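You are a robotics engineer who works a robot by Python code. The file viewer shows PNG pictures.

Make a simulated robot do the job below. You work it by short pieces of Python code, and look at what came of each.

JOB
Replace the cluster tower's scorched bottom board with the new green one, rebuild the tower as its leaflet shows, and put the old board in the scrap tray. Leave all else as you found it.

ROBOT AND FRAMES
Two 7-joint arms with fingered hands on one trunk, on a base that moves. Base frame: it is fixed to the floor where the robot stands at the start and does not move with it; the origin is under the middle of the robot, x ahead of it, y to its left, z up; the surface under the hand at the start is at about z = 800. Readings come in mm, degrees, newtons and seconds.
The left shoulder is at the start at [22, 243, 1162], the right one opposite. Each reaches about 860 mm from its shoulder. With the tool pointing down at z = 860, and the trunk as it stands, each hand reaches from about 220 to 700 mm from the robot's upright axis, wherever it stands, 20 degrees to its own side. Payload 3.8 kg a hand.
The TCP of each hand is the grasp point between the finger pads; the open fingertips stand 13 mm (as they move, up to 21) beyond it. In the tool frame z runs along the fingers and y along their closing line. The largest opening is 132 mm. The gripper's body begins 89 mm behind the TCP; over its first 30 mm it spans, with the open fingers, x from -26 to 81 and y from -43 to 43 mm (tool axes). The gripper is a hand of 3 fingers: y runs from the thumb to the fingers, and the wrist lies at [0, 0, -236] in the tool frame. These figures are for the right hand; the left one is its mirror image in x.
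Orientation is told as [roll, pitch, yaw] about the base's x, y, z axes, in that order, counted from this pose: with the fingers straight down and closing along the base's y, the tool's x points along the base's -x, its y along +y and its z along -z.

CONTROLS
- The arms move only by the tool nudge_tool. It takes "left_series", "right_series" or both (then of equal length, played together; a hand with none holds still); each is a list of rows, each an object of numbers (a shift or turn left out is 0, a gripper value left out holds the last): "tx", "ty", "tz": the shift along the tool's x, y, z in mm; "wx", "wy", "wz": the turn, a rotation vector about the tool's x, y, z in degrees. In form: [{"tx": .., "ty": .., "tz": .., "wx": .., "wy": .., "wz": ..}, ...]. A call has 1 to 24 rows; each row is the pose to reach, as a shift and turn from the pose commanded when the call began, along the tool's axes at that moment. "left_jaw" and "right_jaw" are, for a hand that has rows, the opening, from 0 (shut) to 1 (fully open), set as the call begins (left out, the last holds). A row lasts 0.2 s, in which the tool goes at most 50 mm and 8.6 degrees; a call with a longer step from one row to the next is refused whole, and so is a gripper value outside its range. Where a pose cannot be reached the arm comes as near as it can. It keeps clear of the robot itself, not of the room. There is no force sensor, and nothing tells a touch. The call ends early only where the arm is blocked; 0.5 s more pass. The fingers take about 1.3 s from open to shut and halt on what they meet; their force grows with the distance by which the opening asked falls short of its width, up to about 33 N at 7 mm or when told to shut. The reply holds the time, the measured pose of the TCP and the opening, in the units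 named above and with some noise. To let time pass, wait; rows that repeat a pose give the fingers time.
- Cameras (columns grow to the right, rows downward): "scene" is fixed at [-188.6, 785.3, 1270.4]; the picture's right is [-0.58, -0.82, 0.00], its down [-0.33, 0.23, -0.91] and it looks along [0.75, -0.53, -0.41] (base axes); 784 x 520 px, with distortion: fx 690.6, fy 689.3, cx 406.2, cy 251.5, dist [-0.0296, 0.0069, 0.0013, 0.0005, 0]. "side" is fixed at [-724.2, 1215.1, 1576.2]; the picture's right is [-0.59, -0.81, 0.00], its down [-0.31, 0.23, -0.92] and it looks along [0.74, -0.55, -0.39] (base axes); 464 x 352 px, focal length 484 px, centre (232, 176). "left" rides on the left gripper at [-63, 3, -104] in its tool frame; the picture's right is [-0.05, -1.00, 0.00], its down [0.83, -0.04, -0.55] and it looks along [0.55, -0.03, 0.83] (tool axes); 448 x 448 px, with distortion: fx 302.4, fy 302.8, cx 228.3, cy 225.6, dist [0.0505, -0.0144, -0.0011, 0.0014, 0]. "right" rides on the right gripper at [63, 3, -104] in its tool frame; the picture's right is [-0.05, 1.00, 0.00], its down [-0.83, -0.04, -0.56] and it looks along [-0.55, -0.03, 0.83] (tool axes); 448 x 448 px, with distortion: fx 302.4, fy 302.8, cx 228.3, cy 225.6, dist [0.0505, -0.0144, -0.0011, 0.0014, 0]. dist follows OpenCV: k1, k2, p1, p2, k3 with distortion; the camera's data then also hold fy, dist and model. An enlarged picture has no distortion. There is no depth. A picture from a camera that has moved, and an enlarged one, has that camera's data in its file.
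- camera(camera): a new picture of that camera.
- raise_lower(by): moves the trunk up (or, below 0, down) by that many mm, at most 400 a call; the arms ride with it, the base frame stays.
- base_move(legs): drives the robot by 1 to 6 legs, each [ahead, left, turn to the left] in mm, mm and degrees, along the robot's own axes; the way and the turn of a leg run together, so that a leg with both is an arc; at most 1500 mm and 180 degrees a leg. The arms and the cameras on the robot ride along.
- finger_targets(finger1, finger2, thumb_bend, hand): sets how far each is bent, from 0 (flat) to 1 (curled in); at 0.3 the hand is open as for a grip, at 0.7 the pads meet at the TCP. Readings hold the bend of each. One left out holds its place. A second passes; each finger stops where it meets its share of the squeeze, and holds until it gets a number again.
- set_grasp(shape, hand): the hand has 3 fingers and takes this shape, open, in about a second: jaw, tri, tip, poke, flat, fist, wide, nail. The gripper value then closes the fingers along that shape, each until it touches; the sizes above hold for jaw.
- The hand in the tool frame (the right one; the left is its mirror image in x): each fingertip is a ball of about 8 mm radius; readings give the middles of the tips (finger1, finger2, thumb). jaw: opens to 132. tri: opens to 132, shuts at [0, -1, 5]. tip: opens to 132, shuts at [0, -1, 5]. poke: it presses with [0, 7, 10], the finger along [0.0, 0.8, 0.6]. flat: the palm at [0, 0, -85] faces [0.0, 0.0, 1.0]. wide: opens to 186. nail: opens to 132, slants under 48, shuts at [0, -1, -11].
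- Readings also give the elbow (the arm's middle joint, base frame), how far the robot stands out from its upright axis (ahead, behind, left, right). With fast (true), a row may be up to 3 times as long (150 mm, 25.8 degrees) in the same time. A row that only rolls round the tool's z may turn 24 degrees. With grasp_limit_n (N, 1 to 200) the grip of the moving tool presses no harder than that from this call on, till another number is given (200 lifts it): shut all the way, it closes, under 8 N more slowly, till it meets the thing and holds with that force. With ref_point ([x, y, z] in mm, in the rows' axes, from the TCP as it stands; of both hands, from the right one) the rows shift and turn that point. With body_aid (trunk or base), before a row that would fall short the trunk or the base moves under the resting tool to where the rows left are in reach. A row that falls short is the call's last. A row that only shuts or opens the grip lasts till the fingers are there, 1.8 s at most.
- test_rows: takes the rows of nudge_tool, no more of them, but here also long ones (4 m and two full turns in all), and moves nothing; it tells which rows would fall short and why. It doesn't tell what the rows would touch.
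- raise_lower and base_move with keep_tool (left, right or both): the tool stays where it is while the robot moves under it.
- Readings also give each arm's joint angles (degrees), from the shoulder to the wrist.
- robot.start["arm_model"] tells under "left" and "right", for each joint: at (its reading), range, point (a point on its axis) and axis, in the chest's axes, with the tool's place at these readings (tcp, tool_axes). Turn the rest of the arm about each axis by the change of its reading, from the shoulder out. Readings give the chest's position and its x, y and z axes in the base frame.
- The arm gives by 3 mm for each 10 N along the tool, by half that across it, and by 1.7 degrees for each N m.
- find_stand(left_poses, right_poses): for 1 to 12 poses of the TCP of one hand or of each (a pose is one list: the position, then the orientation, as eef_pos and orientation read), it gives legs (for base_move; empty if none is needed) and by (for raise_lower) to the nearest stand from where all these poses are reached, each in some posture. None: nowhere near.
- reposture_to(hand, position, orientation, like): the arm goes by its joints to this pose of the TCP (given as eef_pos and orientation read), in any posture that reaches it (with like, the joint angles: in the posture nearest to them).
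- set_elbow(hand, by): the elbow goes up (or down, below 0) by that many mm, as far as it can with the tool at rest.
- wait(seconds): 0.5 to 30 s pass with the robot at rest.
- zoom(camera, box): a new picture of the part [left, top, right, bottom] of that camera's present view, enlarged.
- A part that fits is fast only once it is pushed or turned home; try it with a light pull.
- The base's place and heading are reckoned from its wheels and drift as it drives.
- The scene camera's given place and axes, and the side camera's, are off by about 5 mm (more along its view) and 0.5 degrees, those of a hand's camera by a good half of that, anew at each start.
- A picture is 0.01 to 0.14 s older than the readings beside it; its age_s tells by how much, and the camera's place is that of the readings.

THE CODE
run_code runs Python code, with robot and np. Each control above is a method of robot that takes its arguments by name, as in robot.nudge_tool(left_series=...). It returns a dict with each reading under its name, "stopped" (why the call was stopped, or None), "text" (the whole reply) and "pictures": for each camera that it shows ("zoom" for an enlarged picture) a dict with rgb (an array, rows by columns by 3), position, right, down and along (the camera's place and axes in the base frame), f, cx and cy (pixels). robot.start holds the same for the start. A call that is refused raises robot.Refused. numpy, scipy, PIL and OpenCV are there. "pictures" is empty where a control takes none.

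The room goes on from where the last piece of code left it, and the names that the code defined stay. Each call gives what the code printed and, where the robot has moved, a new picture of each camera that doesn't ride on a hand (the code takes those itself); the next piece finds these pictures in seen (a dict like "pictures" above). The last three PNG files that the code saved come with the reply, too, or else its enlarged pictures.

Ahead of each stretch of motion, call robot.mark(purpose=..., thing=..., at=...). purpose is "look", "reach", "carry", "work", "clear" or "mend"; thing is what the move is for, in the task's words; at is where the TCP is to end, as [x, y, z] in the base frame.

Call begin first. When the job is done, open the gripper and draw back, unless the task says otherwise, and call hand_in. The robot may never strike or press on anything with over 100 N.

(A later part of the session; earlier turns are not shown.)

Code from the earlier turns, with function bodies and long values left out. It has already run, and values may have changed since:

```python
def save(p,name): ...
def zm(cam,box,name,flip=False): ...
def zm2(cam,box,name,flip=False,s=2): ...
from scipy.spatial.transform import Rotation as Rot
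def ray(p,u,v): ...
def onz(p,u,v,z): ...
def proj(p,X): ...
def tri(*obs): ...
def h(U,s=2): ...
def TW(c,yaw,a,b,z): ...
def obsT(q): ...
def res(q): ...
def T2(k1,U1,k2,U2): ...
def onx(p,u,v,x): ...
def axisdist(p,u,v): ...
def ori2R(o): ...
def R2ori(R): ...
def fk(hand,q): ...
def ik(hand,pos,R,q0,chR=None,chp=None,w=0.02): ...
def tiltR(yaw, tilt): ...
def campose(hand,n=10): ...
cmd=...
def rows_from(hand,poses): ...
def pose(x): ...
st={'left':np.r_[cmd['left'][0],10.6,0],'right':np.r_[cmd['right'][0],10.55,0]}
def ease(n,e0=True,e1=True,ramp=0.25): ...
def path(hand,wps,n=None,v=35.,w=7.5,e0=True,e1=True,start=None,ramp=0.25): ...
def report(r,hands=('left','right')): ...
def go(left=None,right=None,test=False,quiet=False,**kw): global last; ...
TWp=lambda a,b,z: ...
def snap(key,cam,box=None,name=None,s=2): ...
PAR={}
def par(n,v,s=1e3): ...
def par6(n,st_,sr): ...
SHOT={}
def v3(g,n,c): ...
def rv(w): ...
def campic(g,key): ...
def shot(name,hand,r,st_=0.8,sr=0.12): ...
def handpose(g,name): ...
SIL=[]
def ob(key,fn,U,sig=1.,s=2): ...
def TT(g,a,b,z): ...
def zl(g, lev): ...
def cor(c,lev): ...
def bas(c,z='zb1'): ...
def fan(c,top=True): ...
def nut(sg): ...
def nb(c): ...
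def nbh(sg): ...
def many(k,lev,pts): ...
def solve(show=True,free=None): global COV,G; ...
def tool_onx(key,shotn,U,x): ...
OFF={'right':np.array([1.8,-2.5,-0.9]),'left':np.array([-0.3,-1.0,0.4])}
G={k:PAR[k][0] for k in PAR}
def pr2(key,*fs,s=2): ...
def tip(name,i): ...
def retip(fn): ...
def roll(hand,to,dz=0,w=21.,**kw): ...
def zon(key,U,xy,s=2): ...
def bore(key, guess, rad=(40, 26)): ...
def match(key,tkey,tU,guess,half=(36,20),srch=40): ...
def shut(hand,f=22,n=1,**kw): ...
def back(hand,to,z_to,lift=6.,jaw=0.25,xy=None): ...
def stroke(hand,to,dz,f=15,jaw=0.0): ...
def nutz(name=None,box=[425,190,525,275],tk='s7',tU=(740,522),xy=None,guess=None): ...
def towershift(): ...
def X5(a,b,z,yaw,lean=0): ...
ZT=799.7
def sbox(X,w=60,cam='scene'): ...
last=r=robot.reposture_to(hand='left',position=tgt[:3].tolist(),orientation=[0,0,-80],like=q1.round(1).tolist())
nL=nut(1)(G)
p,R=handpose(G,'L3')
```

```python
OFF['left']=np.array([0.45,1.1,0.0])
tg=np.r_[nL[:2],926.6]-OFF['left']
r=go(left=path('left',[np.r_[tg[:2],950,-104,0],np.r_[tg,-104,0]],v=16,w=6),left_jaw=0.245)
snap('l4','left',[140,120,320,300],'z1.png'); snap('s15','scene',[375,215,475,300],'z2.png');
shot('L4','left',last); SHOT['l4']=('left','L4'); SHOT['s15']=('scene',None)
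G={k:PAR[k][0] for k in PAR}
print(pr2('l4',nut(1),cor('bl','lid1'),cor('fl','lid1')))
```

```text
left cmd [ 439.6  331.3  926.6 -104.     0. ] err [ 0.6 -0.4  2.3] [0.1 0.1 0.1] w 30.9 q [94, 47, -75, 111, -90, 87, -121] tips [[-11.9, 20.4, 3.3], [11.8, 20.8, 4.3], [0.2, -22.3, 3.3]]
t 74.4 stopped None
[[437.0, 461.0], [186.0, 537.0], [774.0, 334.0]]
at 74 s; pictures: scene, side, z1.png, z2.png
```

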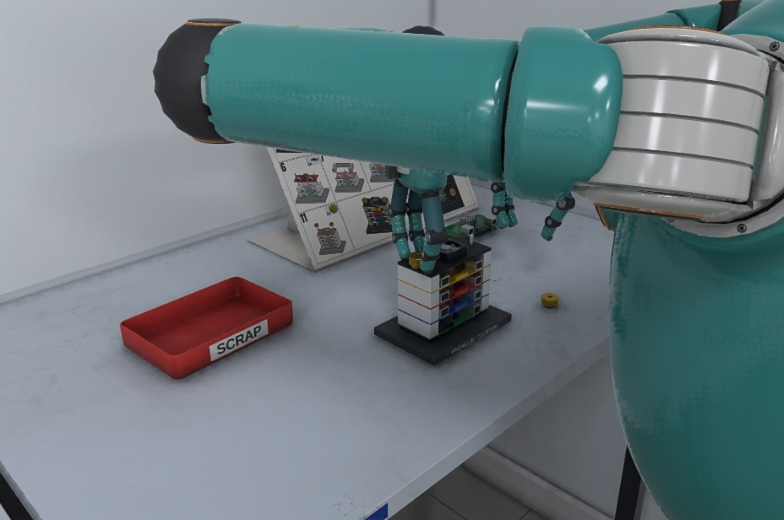

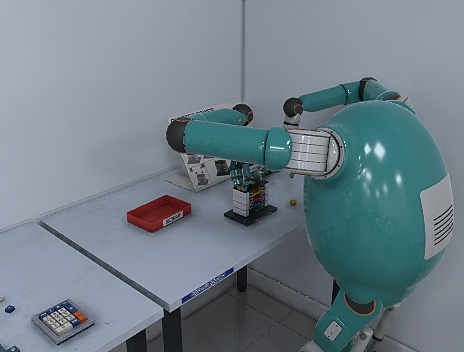

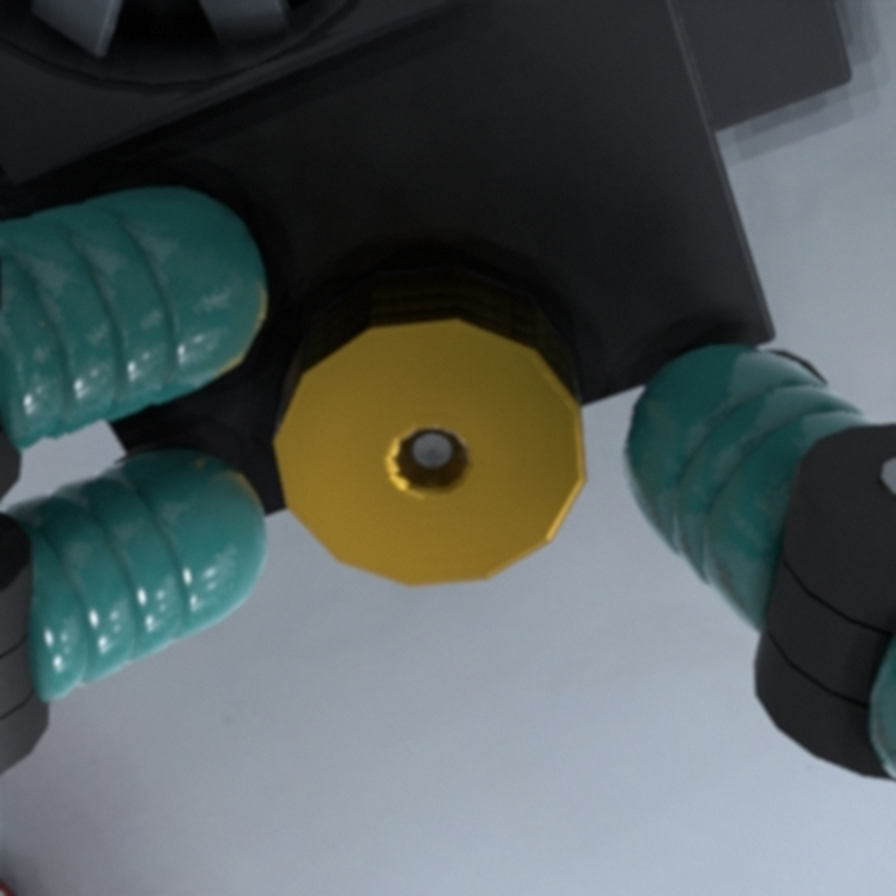

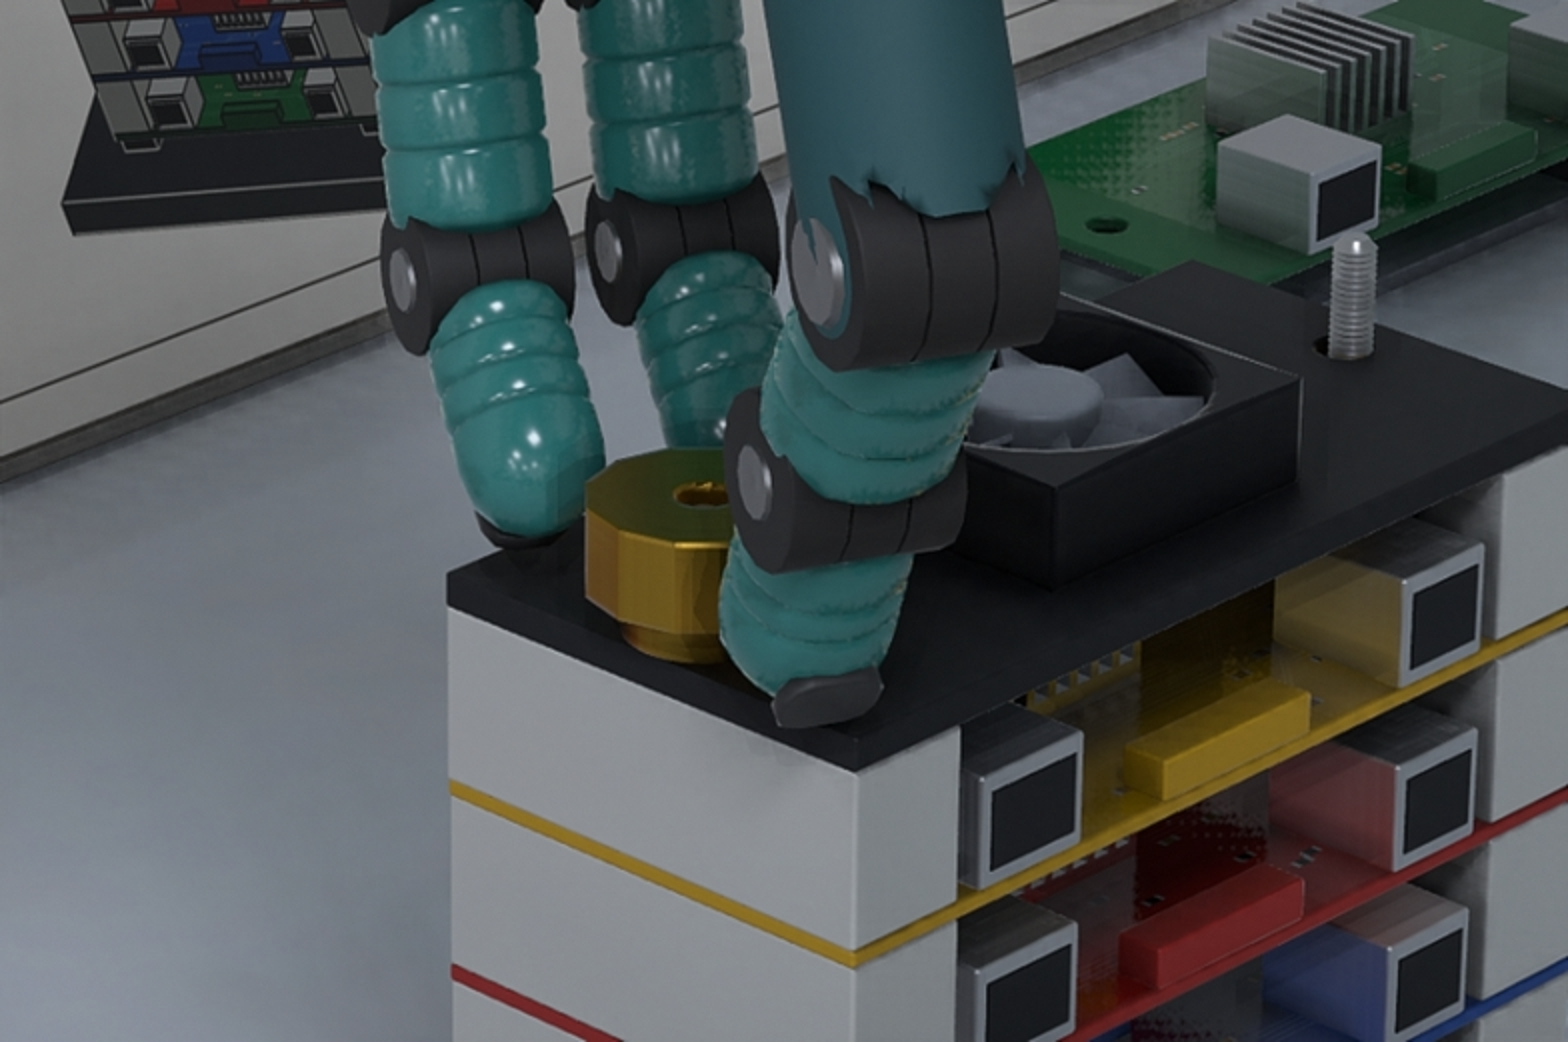

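```python
ob('l4',nut(1),(431,461),1.5);ob('l4',cor('fl','lid1'),(776,339),3);ob('l4',bas('fl'),(851,78),2)
for U in [(268,290),(245,222),(170,187),(240,362)]: SIL.append(('l4',tip('L4',0),h(U),'rf'))
for U in [(267,545),(247,480),(185,450),(240,605)]: SIL.append(('l4',tip('L4',1),h(U),'rf'))
for U in [(626,450),(650,382),(720,345),(645,515)]: SIL.append(('l4',tip('L4',2),h(U),'rt'))
ob('s15',tip('L4',1),(530,462),2);ob('s15',tip('L4',2),(808,618),3)
solve()
nL=nut(1)(G);p,R=handpose(G,'L4'); print('nut',nL,'hand',p,'off',p-st['left'][:3],'nut in tool',R.T@(nL-p))
print([ (R.T@(tip('L4',i)(G)-p)).round(2) for i in range(3)])
```

```text
rms 0.58 sil [-0.5  0.2 -0.1  0.5  1.  -1.2 -0.1  0.7  2.2  2.   0.8  0.1  0.  -0.5  0.4  0.3 -0.3  0.1  0.1  1.   1.1 -0.4  0.5  0.2  0.  -1.5  0.3 -2.1 -3.5
  1.4  0.2 -0.7 -1.4  0.6 -1.2 -0.1  0.   1.1  0.6 -0.1 -0.6 -0.5 -0.7 -0.4  0.1  0.3  1.   0.2  0.1 -0.6 -0.3  0.4 -0.5  0.3 -0.  -0.  -0.4  0.6
  0.7 -0.3 -0.6 -0.3 -0.5  0.2]
 out 47 s_nb [589.5 656.5] [-2.35  0.66]
{'cx': (450.18, 0.39), 'cy': (280.99, 0.36), 'yaw': (10.96, 0.12), 'L': (120.0, 0.29), 'W': (57.41, 0.15), 'BL': (159.09, 0.54), 'BW': (108.96, 0.42), 'zb1': (813.08, 0.62), 'zb0': (802.19, 0.65), 'zg0': (819.82, 0.55), 'tb': (1.69, 0.11), 'pitch': (21.94, 0.07), 'tl': (3.67, 0.13), 'hs': (104.49, 0.3), 'znut': (926.58, 0.42), 'F': (40.01, 0.18), 'zf': (923.49, 0.44), 'nx': (704.17, 0.92), 'ny': (23.31, 1.0), 'nyaw': (10.91, 0.15), 'nz': (812.69, 0.76), 'rf': (7.54, 0.12), 'rt': (8.63, 0.16)}
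scene [ -4.57   2.11 -12.08] [ 0.43 -0.25 -0.27]
right [-0.18 -2.41  5.7 ] [-0.09 -0.07  0.24]
left [-0.83  0.85  3.33] [ 0.    0.23 -0.13]
R0 [2.06 5.25 0.  ] [ 0.06 -0.05  0.18]
R1 [-0.13 -0.33 -0.18] [ 0.   -0.01  0.08]
R2 [ 0.21  0.19 -0.31] [ 0.02  0.05 -0.08]
L2 [ 0.24 -0.14  0.51] [-0.    0.02  0.01]
R3 [-0.07 -0.08  0.54] [-0.03 -0.02 -0.02]
R4 [ 0.18 -0.3  -0.74] [-0.   -0.02 -0.01]
L3 [-0.03 -0.39  0.86] [-0.03  0.06  0.03]
L4 [-0.51  0.42 -0.87] [-0.   -0.01  0.01]
nut [440.26 332.28 926.58] hand [439.69 331.32 928.03] off [0.06 0.04 1.43] nut in tool [1.07 0.32 1.45]
[array([-12.  ,  20.71,   3.37]), array([12.  , 21.14,  4.79]), array([ -0.  , -23.93,   3.78])]
at 74 s; pictures: none, as the robot has not moved
```

```python
robot.mark(purpose='work',thing='left brass nut',at=[nL[0],nL[1],930])
XL=st['left'][:2]+[0.5,0.9]
def stroke(hand,to,dz,f=18,xy=None,z0=None):
    x=st[hand].copy(); sg=np.sign(to-x[3])
    if xy is not None: x[:2]=xy
    if z0 is not None: x[2]=z0
    a=x+[0,0,dz/2,5*sg,0]; b=x+[0,0,dz,13*sg,0]
    n=int(np.ceil((abs(to-b[3])-15-24)/23.5)); mid=np.linspace(b[3]+15*sg,to-24*sg,n+1)
    Y=[x,x,x,a,b]+[np.r_[b[:3],m,b[4]] for m in list(mid)+[to-8*sg,to]]
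    return go(**{hand:Y,hand+'_jaw':0.0},grasp_limit_n=f,quiet=True)
r=stroke('left',182,0.5,f=20,xy=XL,z0=925.6); report(r,['left'])
BL_=[375,215,475,300]
print(nutz('z2.png',box=BL_,xy=nL[:2],guess=(703,488)),towershift()); snap('l5','left',[140,120,320,300],'z1.png');
```

```text
left cmd [440.1 332.2 926.1 182.    0. ] err [-0.6 -1.   0.7] [0.3 0.1 0.2] w 19.6 q [93, 46, -73, 111, -91, 88, 166] tips [[-12.8, 10.4, 4.7], [12.6, 13.3, 3.1], [0.5, -17.7, 2.4]]
t 78.5 stopped None
(array([701, 489]), 0.85, array([927.19,   0.23])) [[1, -1], [0, 0], [2, 1], [-2, 0]]
at 78 s; pictures: scene, side, z2.png, z1.png
```

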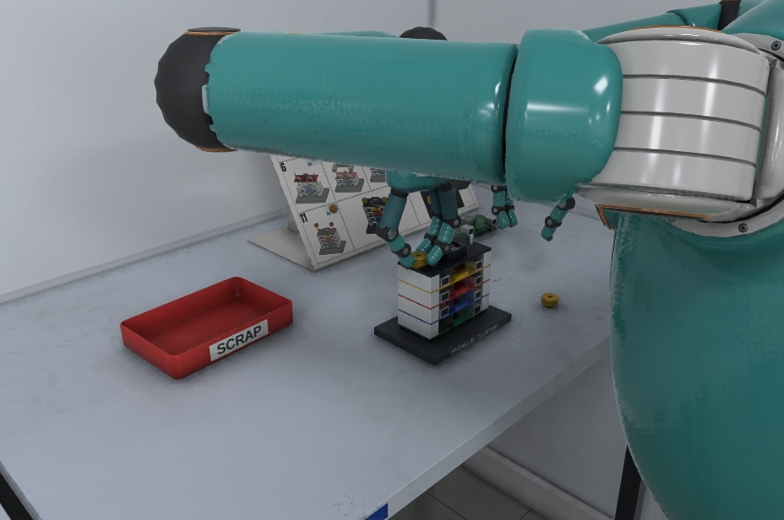

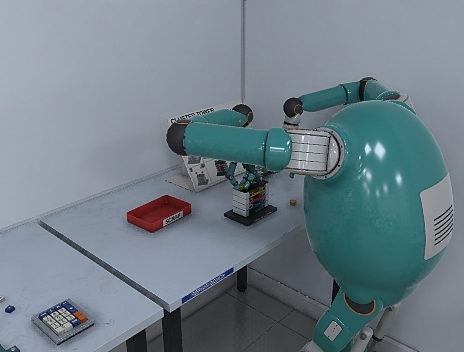

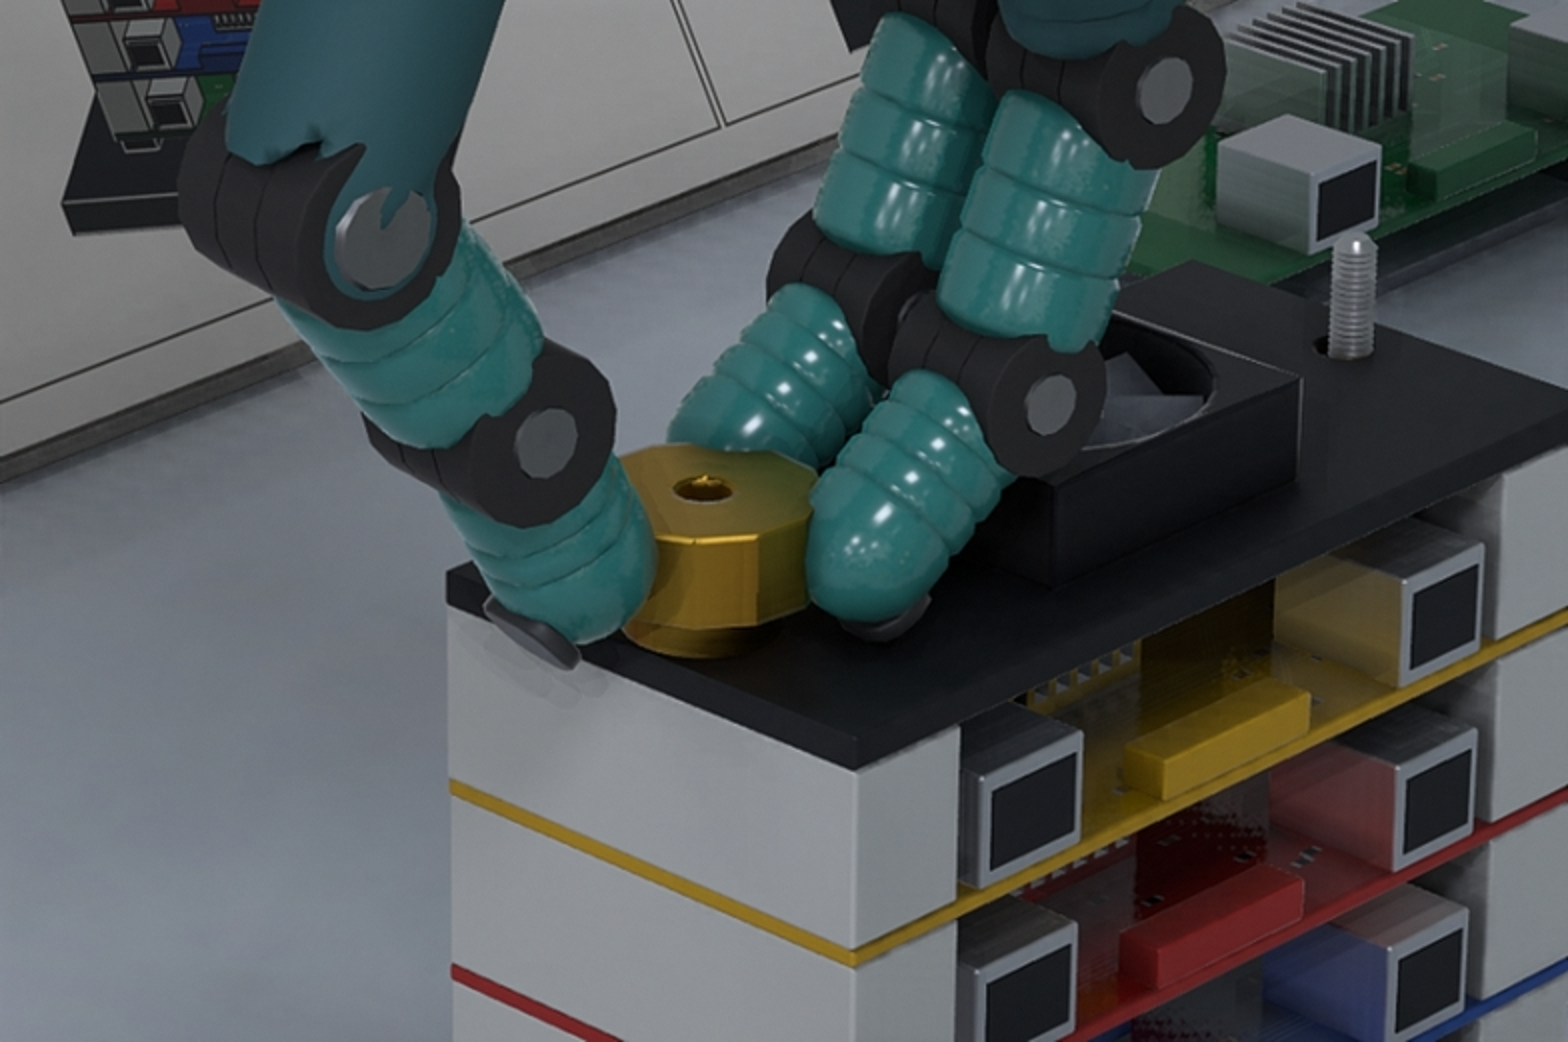

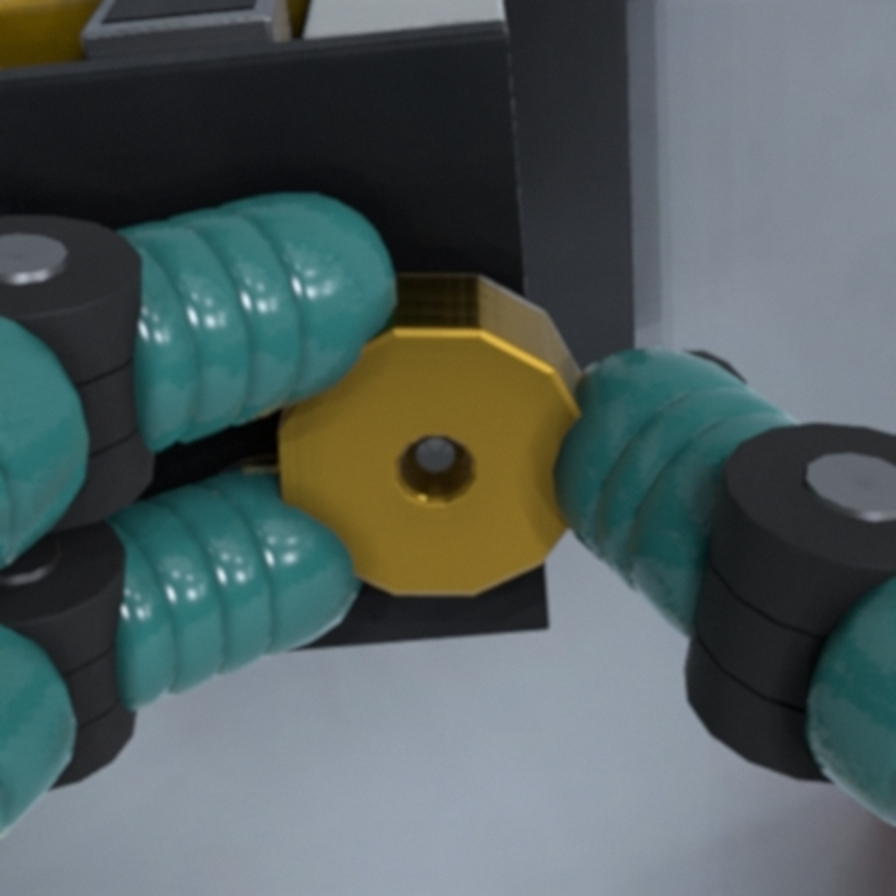

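```python
def thumbdir(yaw): return np.array([np.cos(np.radians(yaw-90)),np.sin(np.radians(yaw-90))])
def back2(hand,to,z_to,xy,lift=9.,jaw=0.225,s0=2.,s1=2.):
    x=st[hand].copy(); sg=np.sign(to-x[3]); top=max(x[2],z_to)+lift
    a=np.r_[xy+s0*thumbdir(x[3]),x[2]+0.3,x[3:]]
    a2=np.r_[xy+s0*thumbdir(x[3]),x[2]+0.6*(top-x[2]),x[3]+2*sg,0]
    b=np.r_[xy,top,x[3]+10*sg,0]; c=np.r_[xy,top,to-10*sg,0]
    d=np.r_[xy+s1*thumbdir(to),z_to+0.55*(top-z_to),to-2*sg,0]; y=np.r_[xy+s1*thumbdir(to),z_to,to,0]
    n=int(np.ceil((abs(c[3]-b[3])-32)/23.5)); mid=np.linspace(b[3]+16*sg,c[3]-16*sg,n+1)
    return go(**{hand:[a,a2,b]+[np.r_[b[:3],m,0] for m in mid]+[c,d,y],hand+'_jaw':jaw},quiet=True)
zn=927.19
r=back2('left',-118,zn-0.8,XL); report(r,['left'])
snap('l6','left',[140,120,320,300],'z1.png'); snap('s16','scene',BL_,'z2.png'); print(towershift())
```

```text
left cmd [ 438.4  333.1  926.4 -118.     0. ] err [0.  1.7 1.4] [ 0.1 -0.   0.1] w 28.5 q [93, 47, -73, 112, -91, 88, -135] tips [[-11.9, 23.0, 6.0], [12.3, 23.5, 5.3], [0.9, -24.6, 4.4]]
t 82.5 stopped None
[[1, -1], [0, 0], [2, 1], [-1, 0]]
at 83 s; pictures: scene, side, z1.png, z2.png
```

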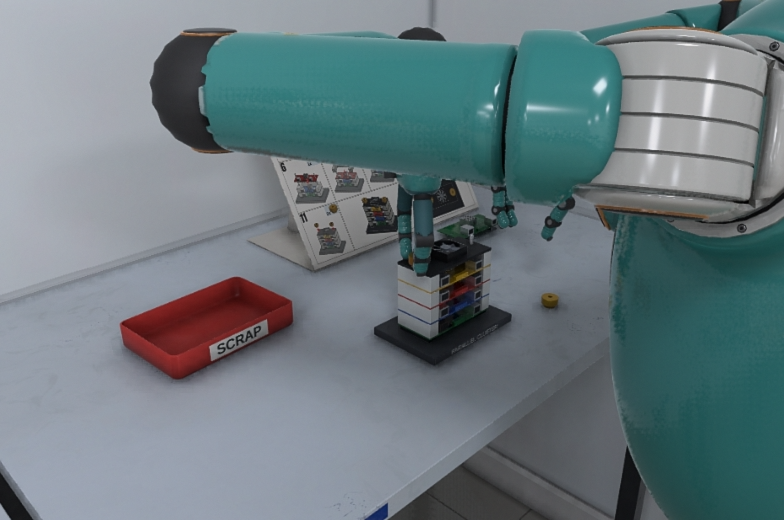

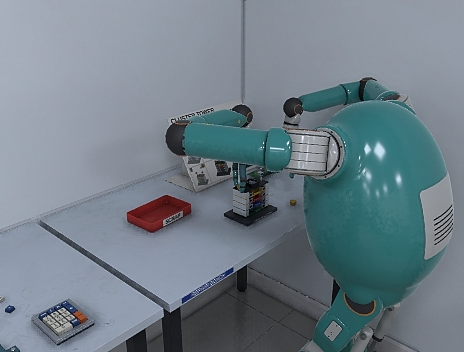

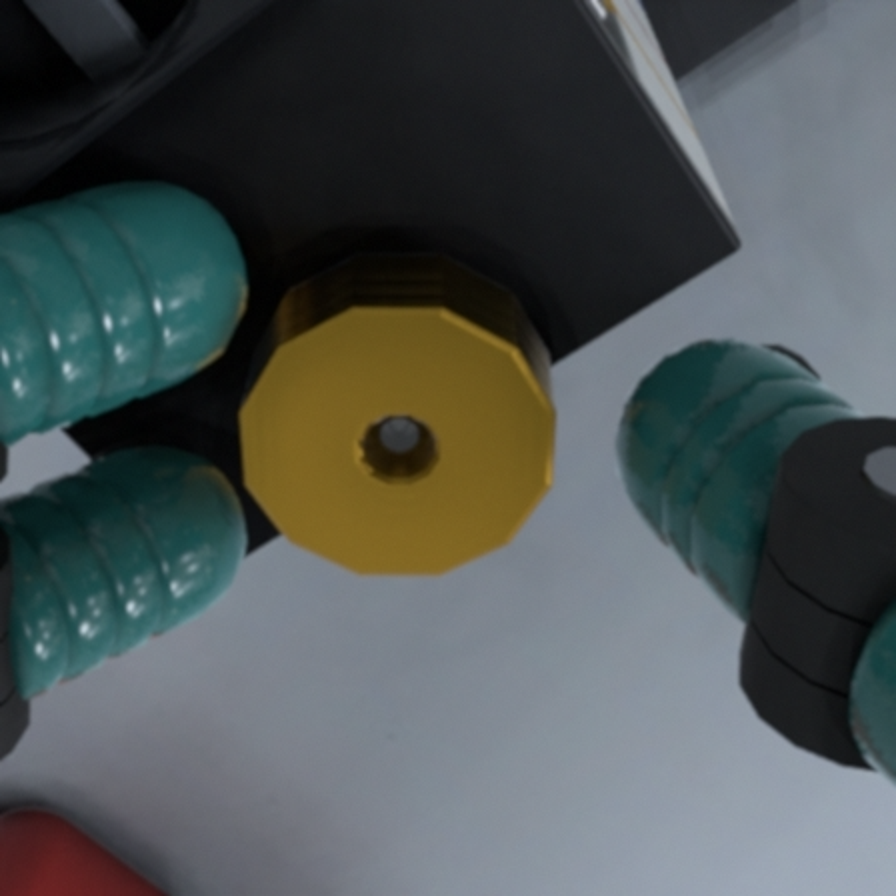

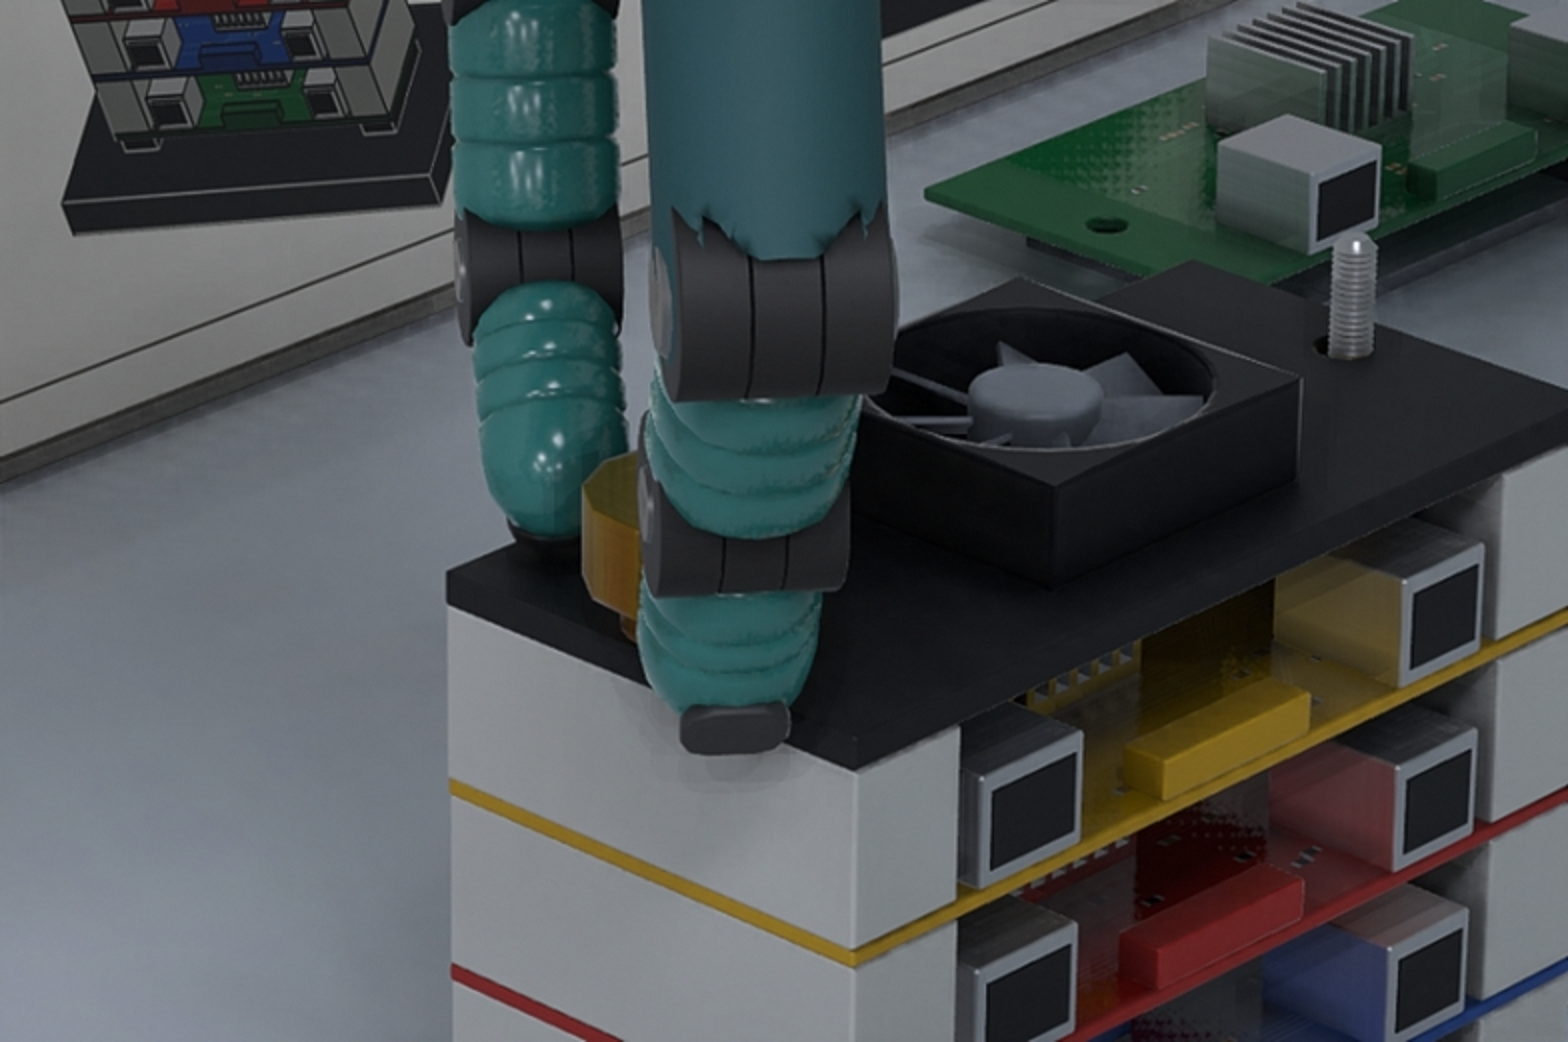

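```python
U=np.array([701,489]); turned=286
for i in range(2,7):
    a0=st['left'][3]
    r=stroke('left',182,0.7 if i<4 else 2.2,f=18,xy=XL); turned+=182-a0
    U,sc_,(z,lat)=nutz('z2.png',box=BL_,xy=nL[:2],guess=U); print(i,turned,U,sc_,z,lat,'rise',round(z-zn,2),towershift(),r['left_joint angles'][6],r['clock'],r['stopped'])
    d=z-zn; zn=z
    if abs(d-0.7)>0.35 or sc_<0.65 or r['stopped'] or i==5: break
    r=back2('left',-146,zn-0.9,XL,lift=8 if i<4 else 6.5,s1=1.5)
snap('l7','left',[140,120,320,300],'z1.png');
```

```text
2 586.0 [702 484] 0.81 927.75 0.13 rise 0.56 [[1, -1], [0, 0], [2, 1], [-3, 1]] 164.7 86.7 None
3 914.0 [702 477] 0.85 928.53 0.14 rise 0.78 [[1, -1], [0, 0], [2, 1], [3, 3]] 165.2 95.3 None
4 1242.0 [702 471] 0.82 929.19 0.14 rise 0.66 [[1, -1], [0, 0], [2, 1], [3, 0]] 164.6 103.7 None
5 1570.0 [706 451] 0.87 931.42 -0.24 rise 2.23 [[1, -1], [0, 0], [2, 1], [4, 2]] 164.9 112.3 None
at 112 s; pictures: scene, side, z2.png, z1.png
```

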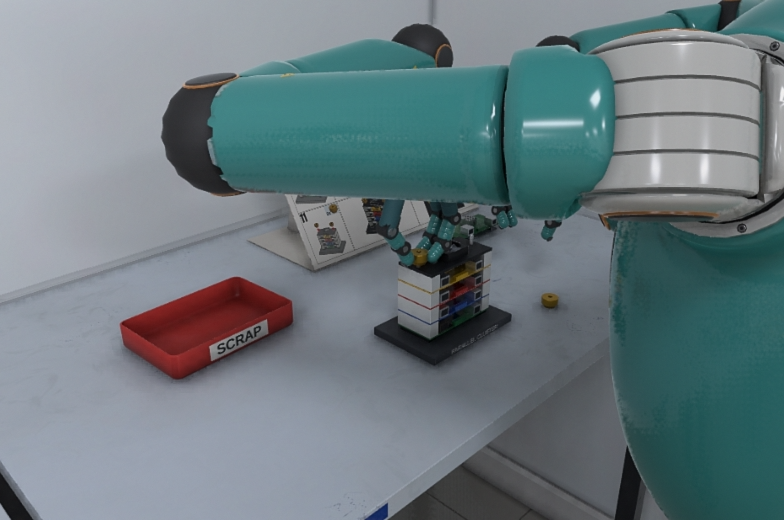

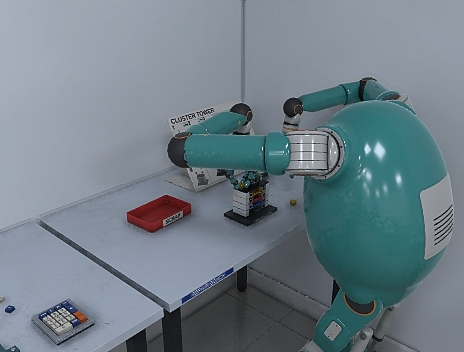

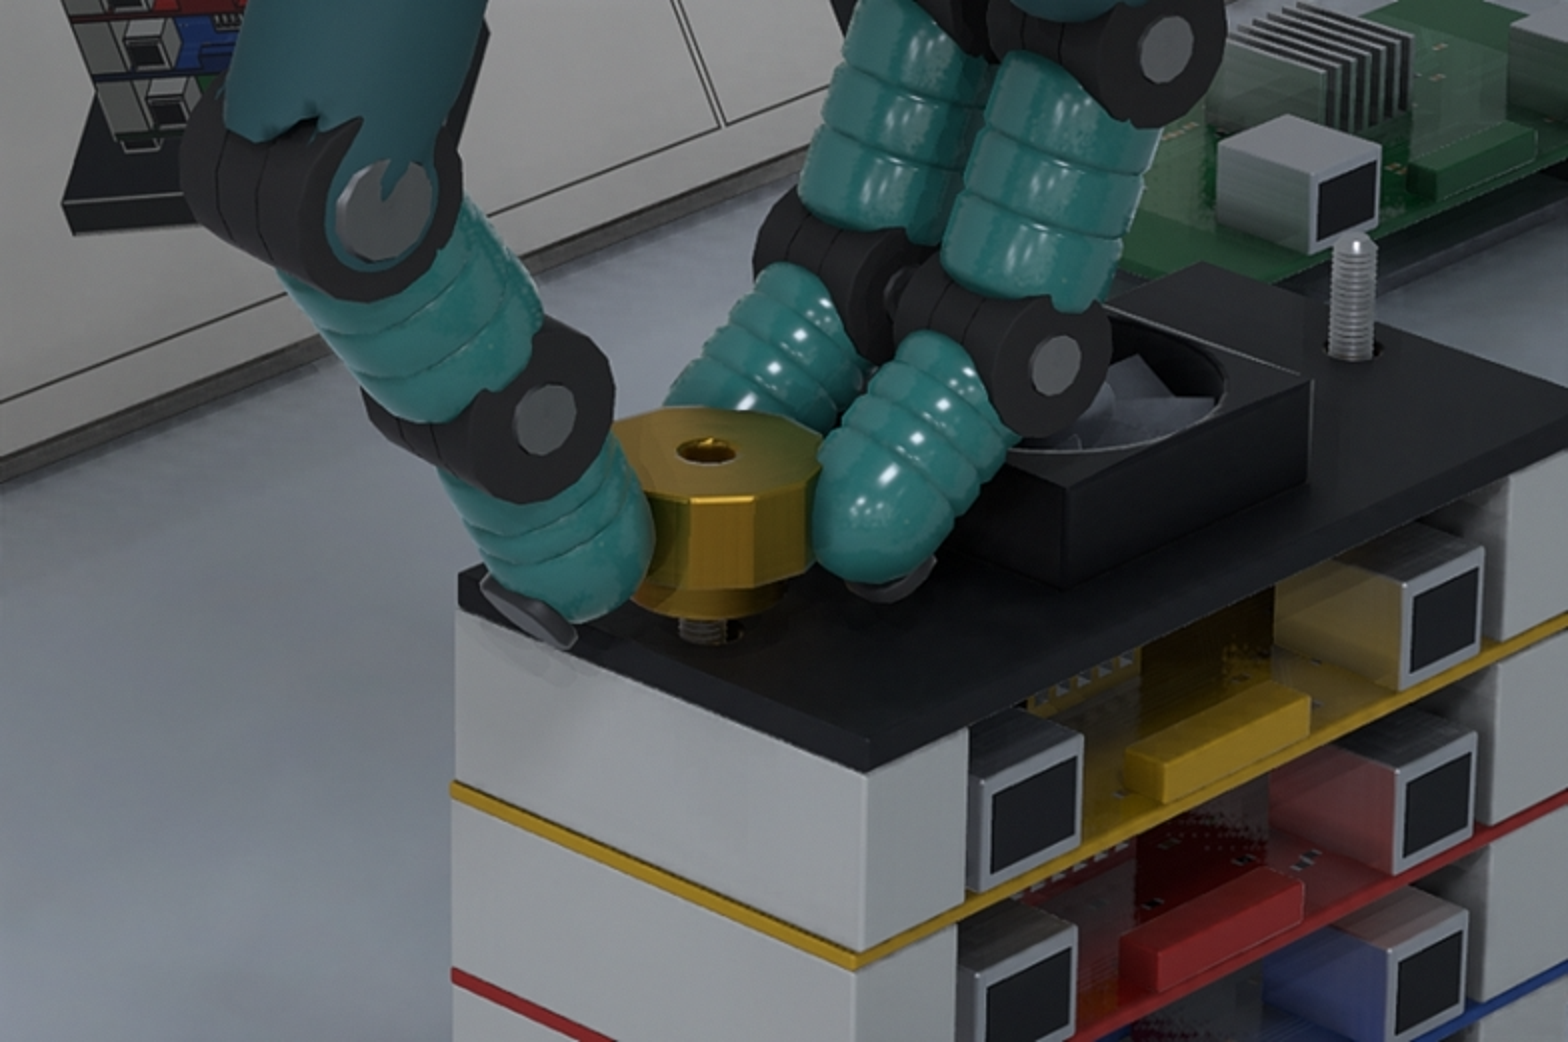

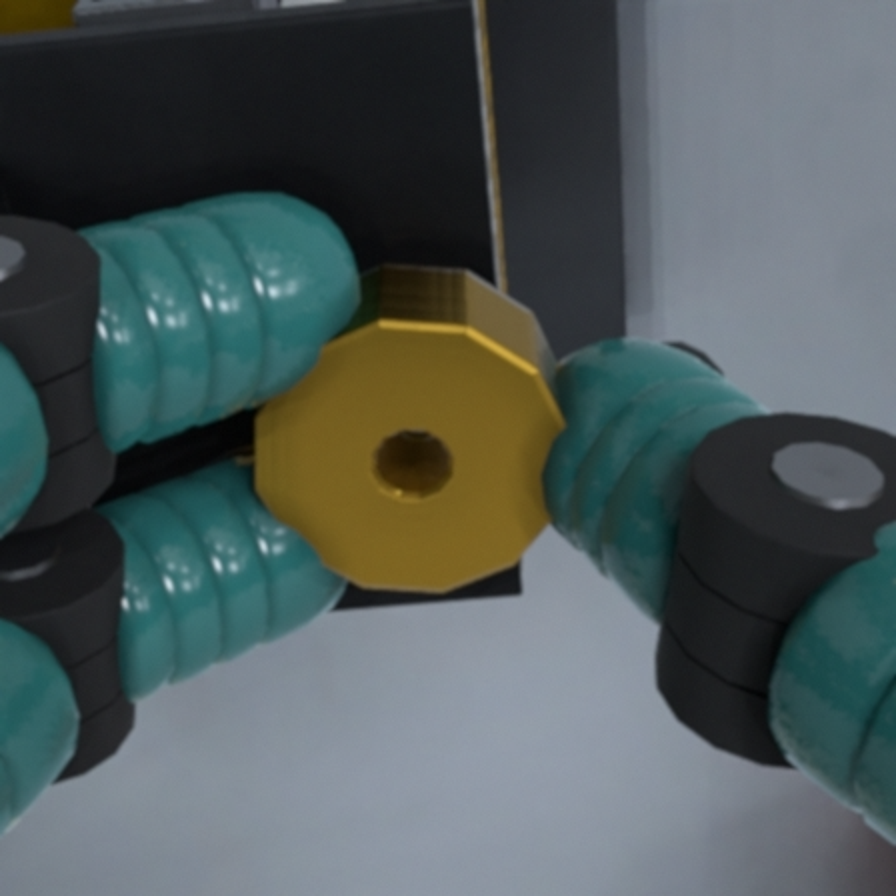

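```python
x=st['left'].copy(); print(x, zn-x[2])
zpl=ZT+15.3-(zn-x[2])+0.2
up=[x+[0,0,dz,0,0] for dz in (3,8,15)]
pl=np.vstack([up,path('left',[X5(75,-12,955,156),X5(150,-60,880,96),X5(158,-65,830,66),X5(158,-65,zpl,62)],start=up[-1],e0=False,w=7.7,v=30)])
go(left=pl,test=True)
robot.mark(purpose='carry',thing='left brass nut',at=pl[-1,:3].tolist())
r=go(left=pl); print(r['left_elbow'])
snap('l8','left',[140,120,320,300],'z1.png')
snap('s17','scene',sbox(pl[-1,:3],50),'z2.png'); SHOT['s17']=('scene',None)
print(pr2('s17',np.r_[pl[-1,:2],ZT+15.3],np.r_[pl[-1,:2],ZT]))
```

```text
[440.14 332.18 930.49 182.     0.  ] 0.9299999999998363
19 rows: every row is in reach
left fingertips at the last pose, as now bent (base frame): [[349.0, 441.0, 809.0], [338.0, 420.0, 809.0], [370.0, 416.0, 810.0]]
left cmd [356.  423.7 814.3  62.    0. ] err [ 1.2 -0.1 -0.4] [0.1 0.  0. ] w 15.4 q [70, 61, -73, 127, -110, 82, 43] tips [[-12.7, 14.1, 4.2], [12.9, 14.1, 5.3], [-0.2, -16.0, 3.4]]
t 116.5 stopped None
[236.6, 690.6, 1101.6]
[[783.0, 513.0], [784.0, 687.0]]
at 116 s; pictures: scene, side, z1.png, z2.png
```

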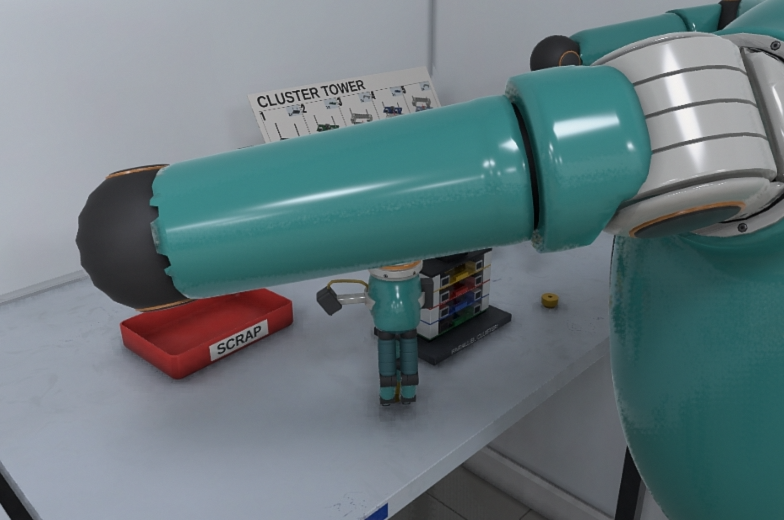

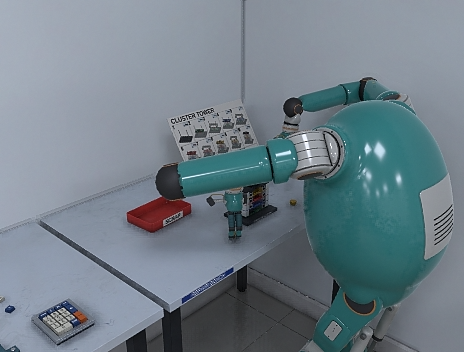

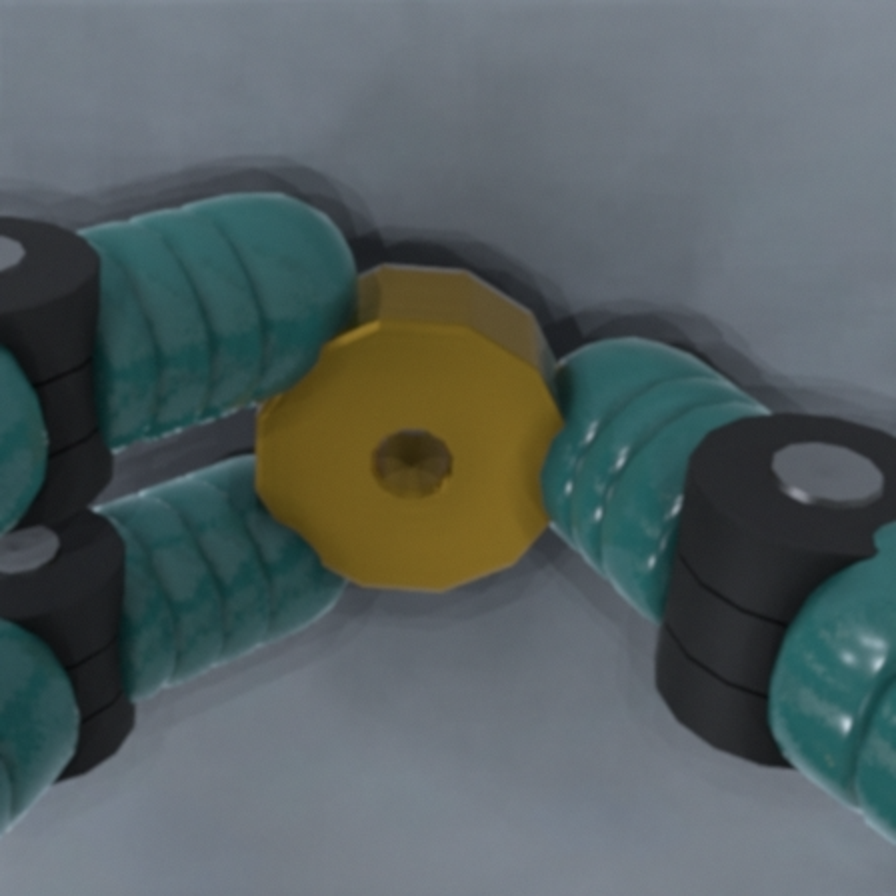

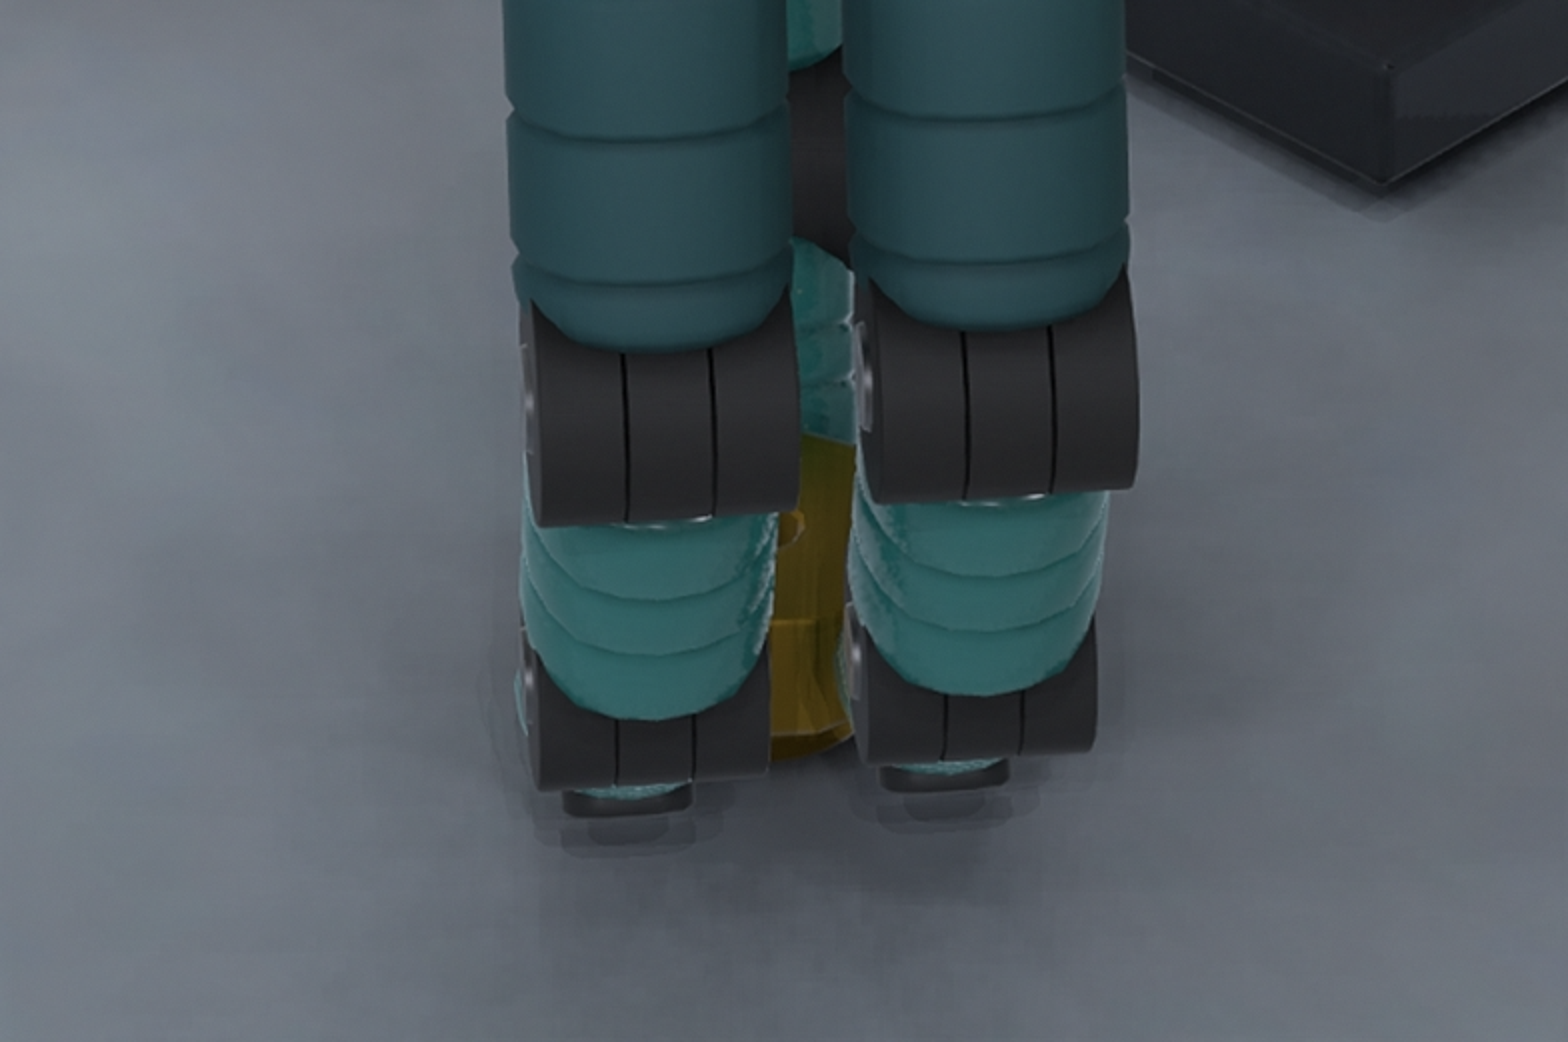

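```python
def pose(x): return np.array(x[:3],float),ori2R([0,0,x[3]])@Rot.from_euler('y',x[4],degrees=True).as_matrix()
print(np.degrees(Rot.from_matrix(pose(st['right'])[1]@cmd['right'][1].T).as_rotvec()))
C=np.array([G['cx'],G['cy']])+[0,-0.2]; YAW=10.96
ZS=G['zg0']+G['tb']
def grip(hand,th=20,de=10,at=53.,zlow=7.4,C_=None,zs=None,da=0,db=0,dz=0,yaw=None):
    sg=1 if hand=='left' else -1; yw=YAW if yaw is None else yaw
    zc=(ZS if zs is None else zs)+zlow+12*np.sin(np.radians(th))
    mid=TW(C if C_ is None else C_,yw,sg*(at-37*np.sin(np.radians(de))+da),db,zc+dz)
    x=np.r_[mid,yw-90-sg*de,-sg*th]; x[:3]-=4.6*pose(x)[1][:,2]; return x
def tower_xyz(X,C_=None,yaw=None):
    yw=np.radians(YAW if yaw is None else yaw); d=np.array(X,float)[...,:2]-(C if C_ is None else C_)
    return np.stack([-d[...,0]*np.sin(yw)+d[...,1]*np.cos(yw),d[...,0]*np.cos(yw)+d[...,1]*np.sin(yw),np.array(X,float)[...,2]],-1)
for hd in('left','right'):
    x=grip(hd); p,R=pose(x); print(hd,x,tower_xyz([p+R@t for t in ([12,36,4.6],[-12,36,4.6],[0,-37,4],[63*(1 if hd=='right' else -1),3,-104],[0,0,-236])]))
for th in (20,23,26):
    L=[st['left']+[0,0,60,-70,0],grip('left',th,da=45,dz=15),grip('left',th),grip('left',th,dz=112),grip('left',th,dz=112,db=135),grip('left',th,dz=-22,db=135)]
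    Rr=[st['right'],grip('right',th,da=45,dz=15),grip('right',th),grip('right',th,dz=112),grip('right',th,dz=112,db=135),grip('right',th,dz=-22,db=135)]
    go(left=L,right=Rr,test=True)
```

```text
[-0.  0.  0.]
left [441.3  328.09 837.34 -89.04 -20.  ] [[  51.43   37.41  828.91]
 [  29.22   33.49  837.12]
 [  53.2   -36.4   833.58]
 [  24.33   -0.88  956.62]
 [ 127.61   14.29 1059.11]]
right [459.6  233.6  837.34 -69.04  20.  ] [[ -29.22   33.49  837.12]
 [ -51.43   37.41  828.91]
 [ -53.2   -36.4   833.58]
 [ -24.33   -0.88  956.62]
 [-127.61   14.29 1059.11]]
6 rows: every row is in reach
left fingertips at the last pose, as now bent (base frame): [[588.0, 341.0, 815.0], [588.0, 364.0, 807.0], [558.0, 352.0, 812.0]]
right fingertips at the last pose, as now bent (base frame): [[620.0, 282.0, 815.0], [628.0, 261.0, 807.0], [560.0, 247.0, 812.0]]
6 rows: every row is in reach
left fingertips at the last pose, as now bent (base frame): [[588.0, 341.0, 816.0], [588.0, 363.0, 807.0], [558.0, 352.0, 812.0]]
right fingertips at the last pose, as now bent (base frame): [[620.0, 282.0, 816.0], [628.0, 261.0, 807.0], [560.0, 247.0, 813.0]]
6 rows: every row is in reach
left fingertips at the last pose, as now bent (base frame): [[588.0, 342.0, 817.0], [588.0, 363.0, 807.0], [558.0, 352.0, 813.0]]
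right fingertips at the last pose, as now bent (base frame): [[620.0, 282.0, 817.0], [628.0, 262.0, 807.0], [560.0, 247.0, 813.0]]
at 116 s; pictures: scene, side
```

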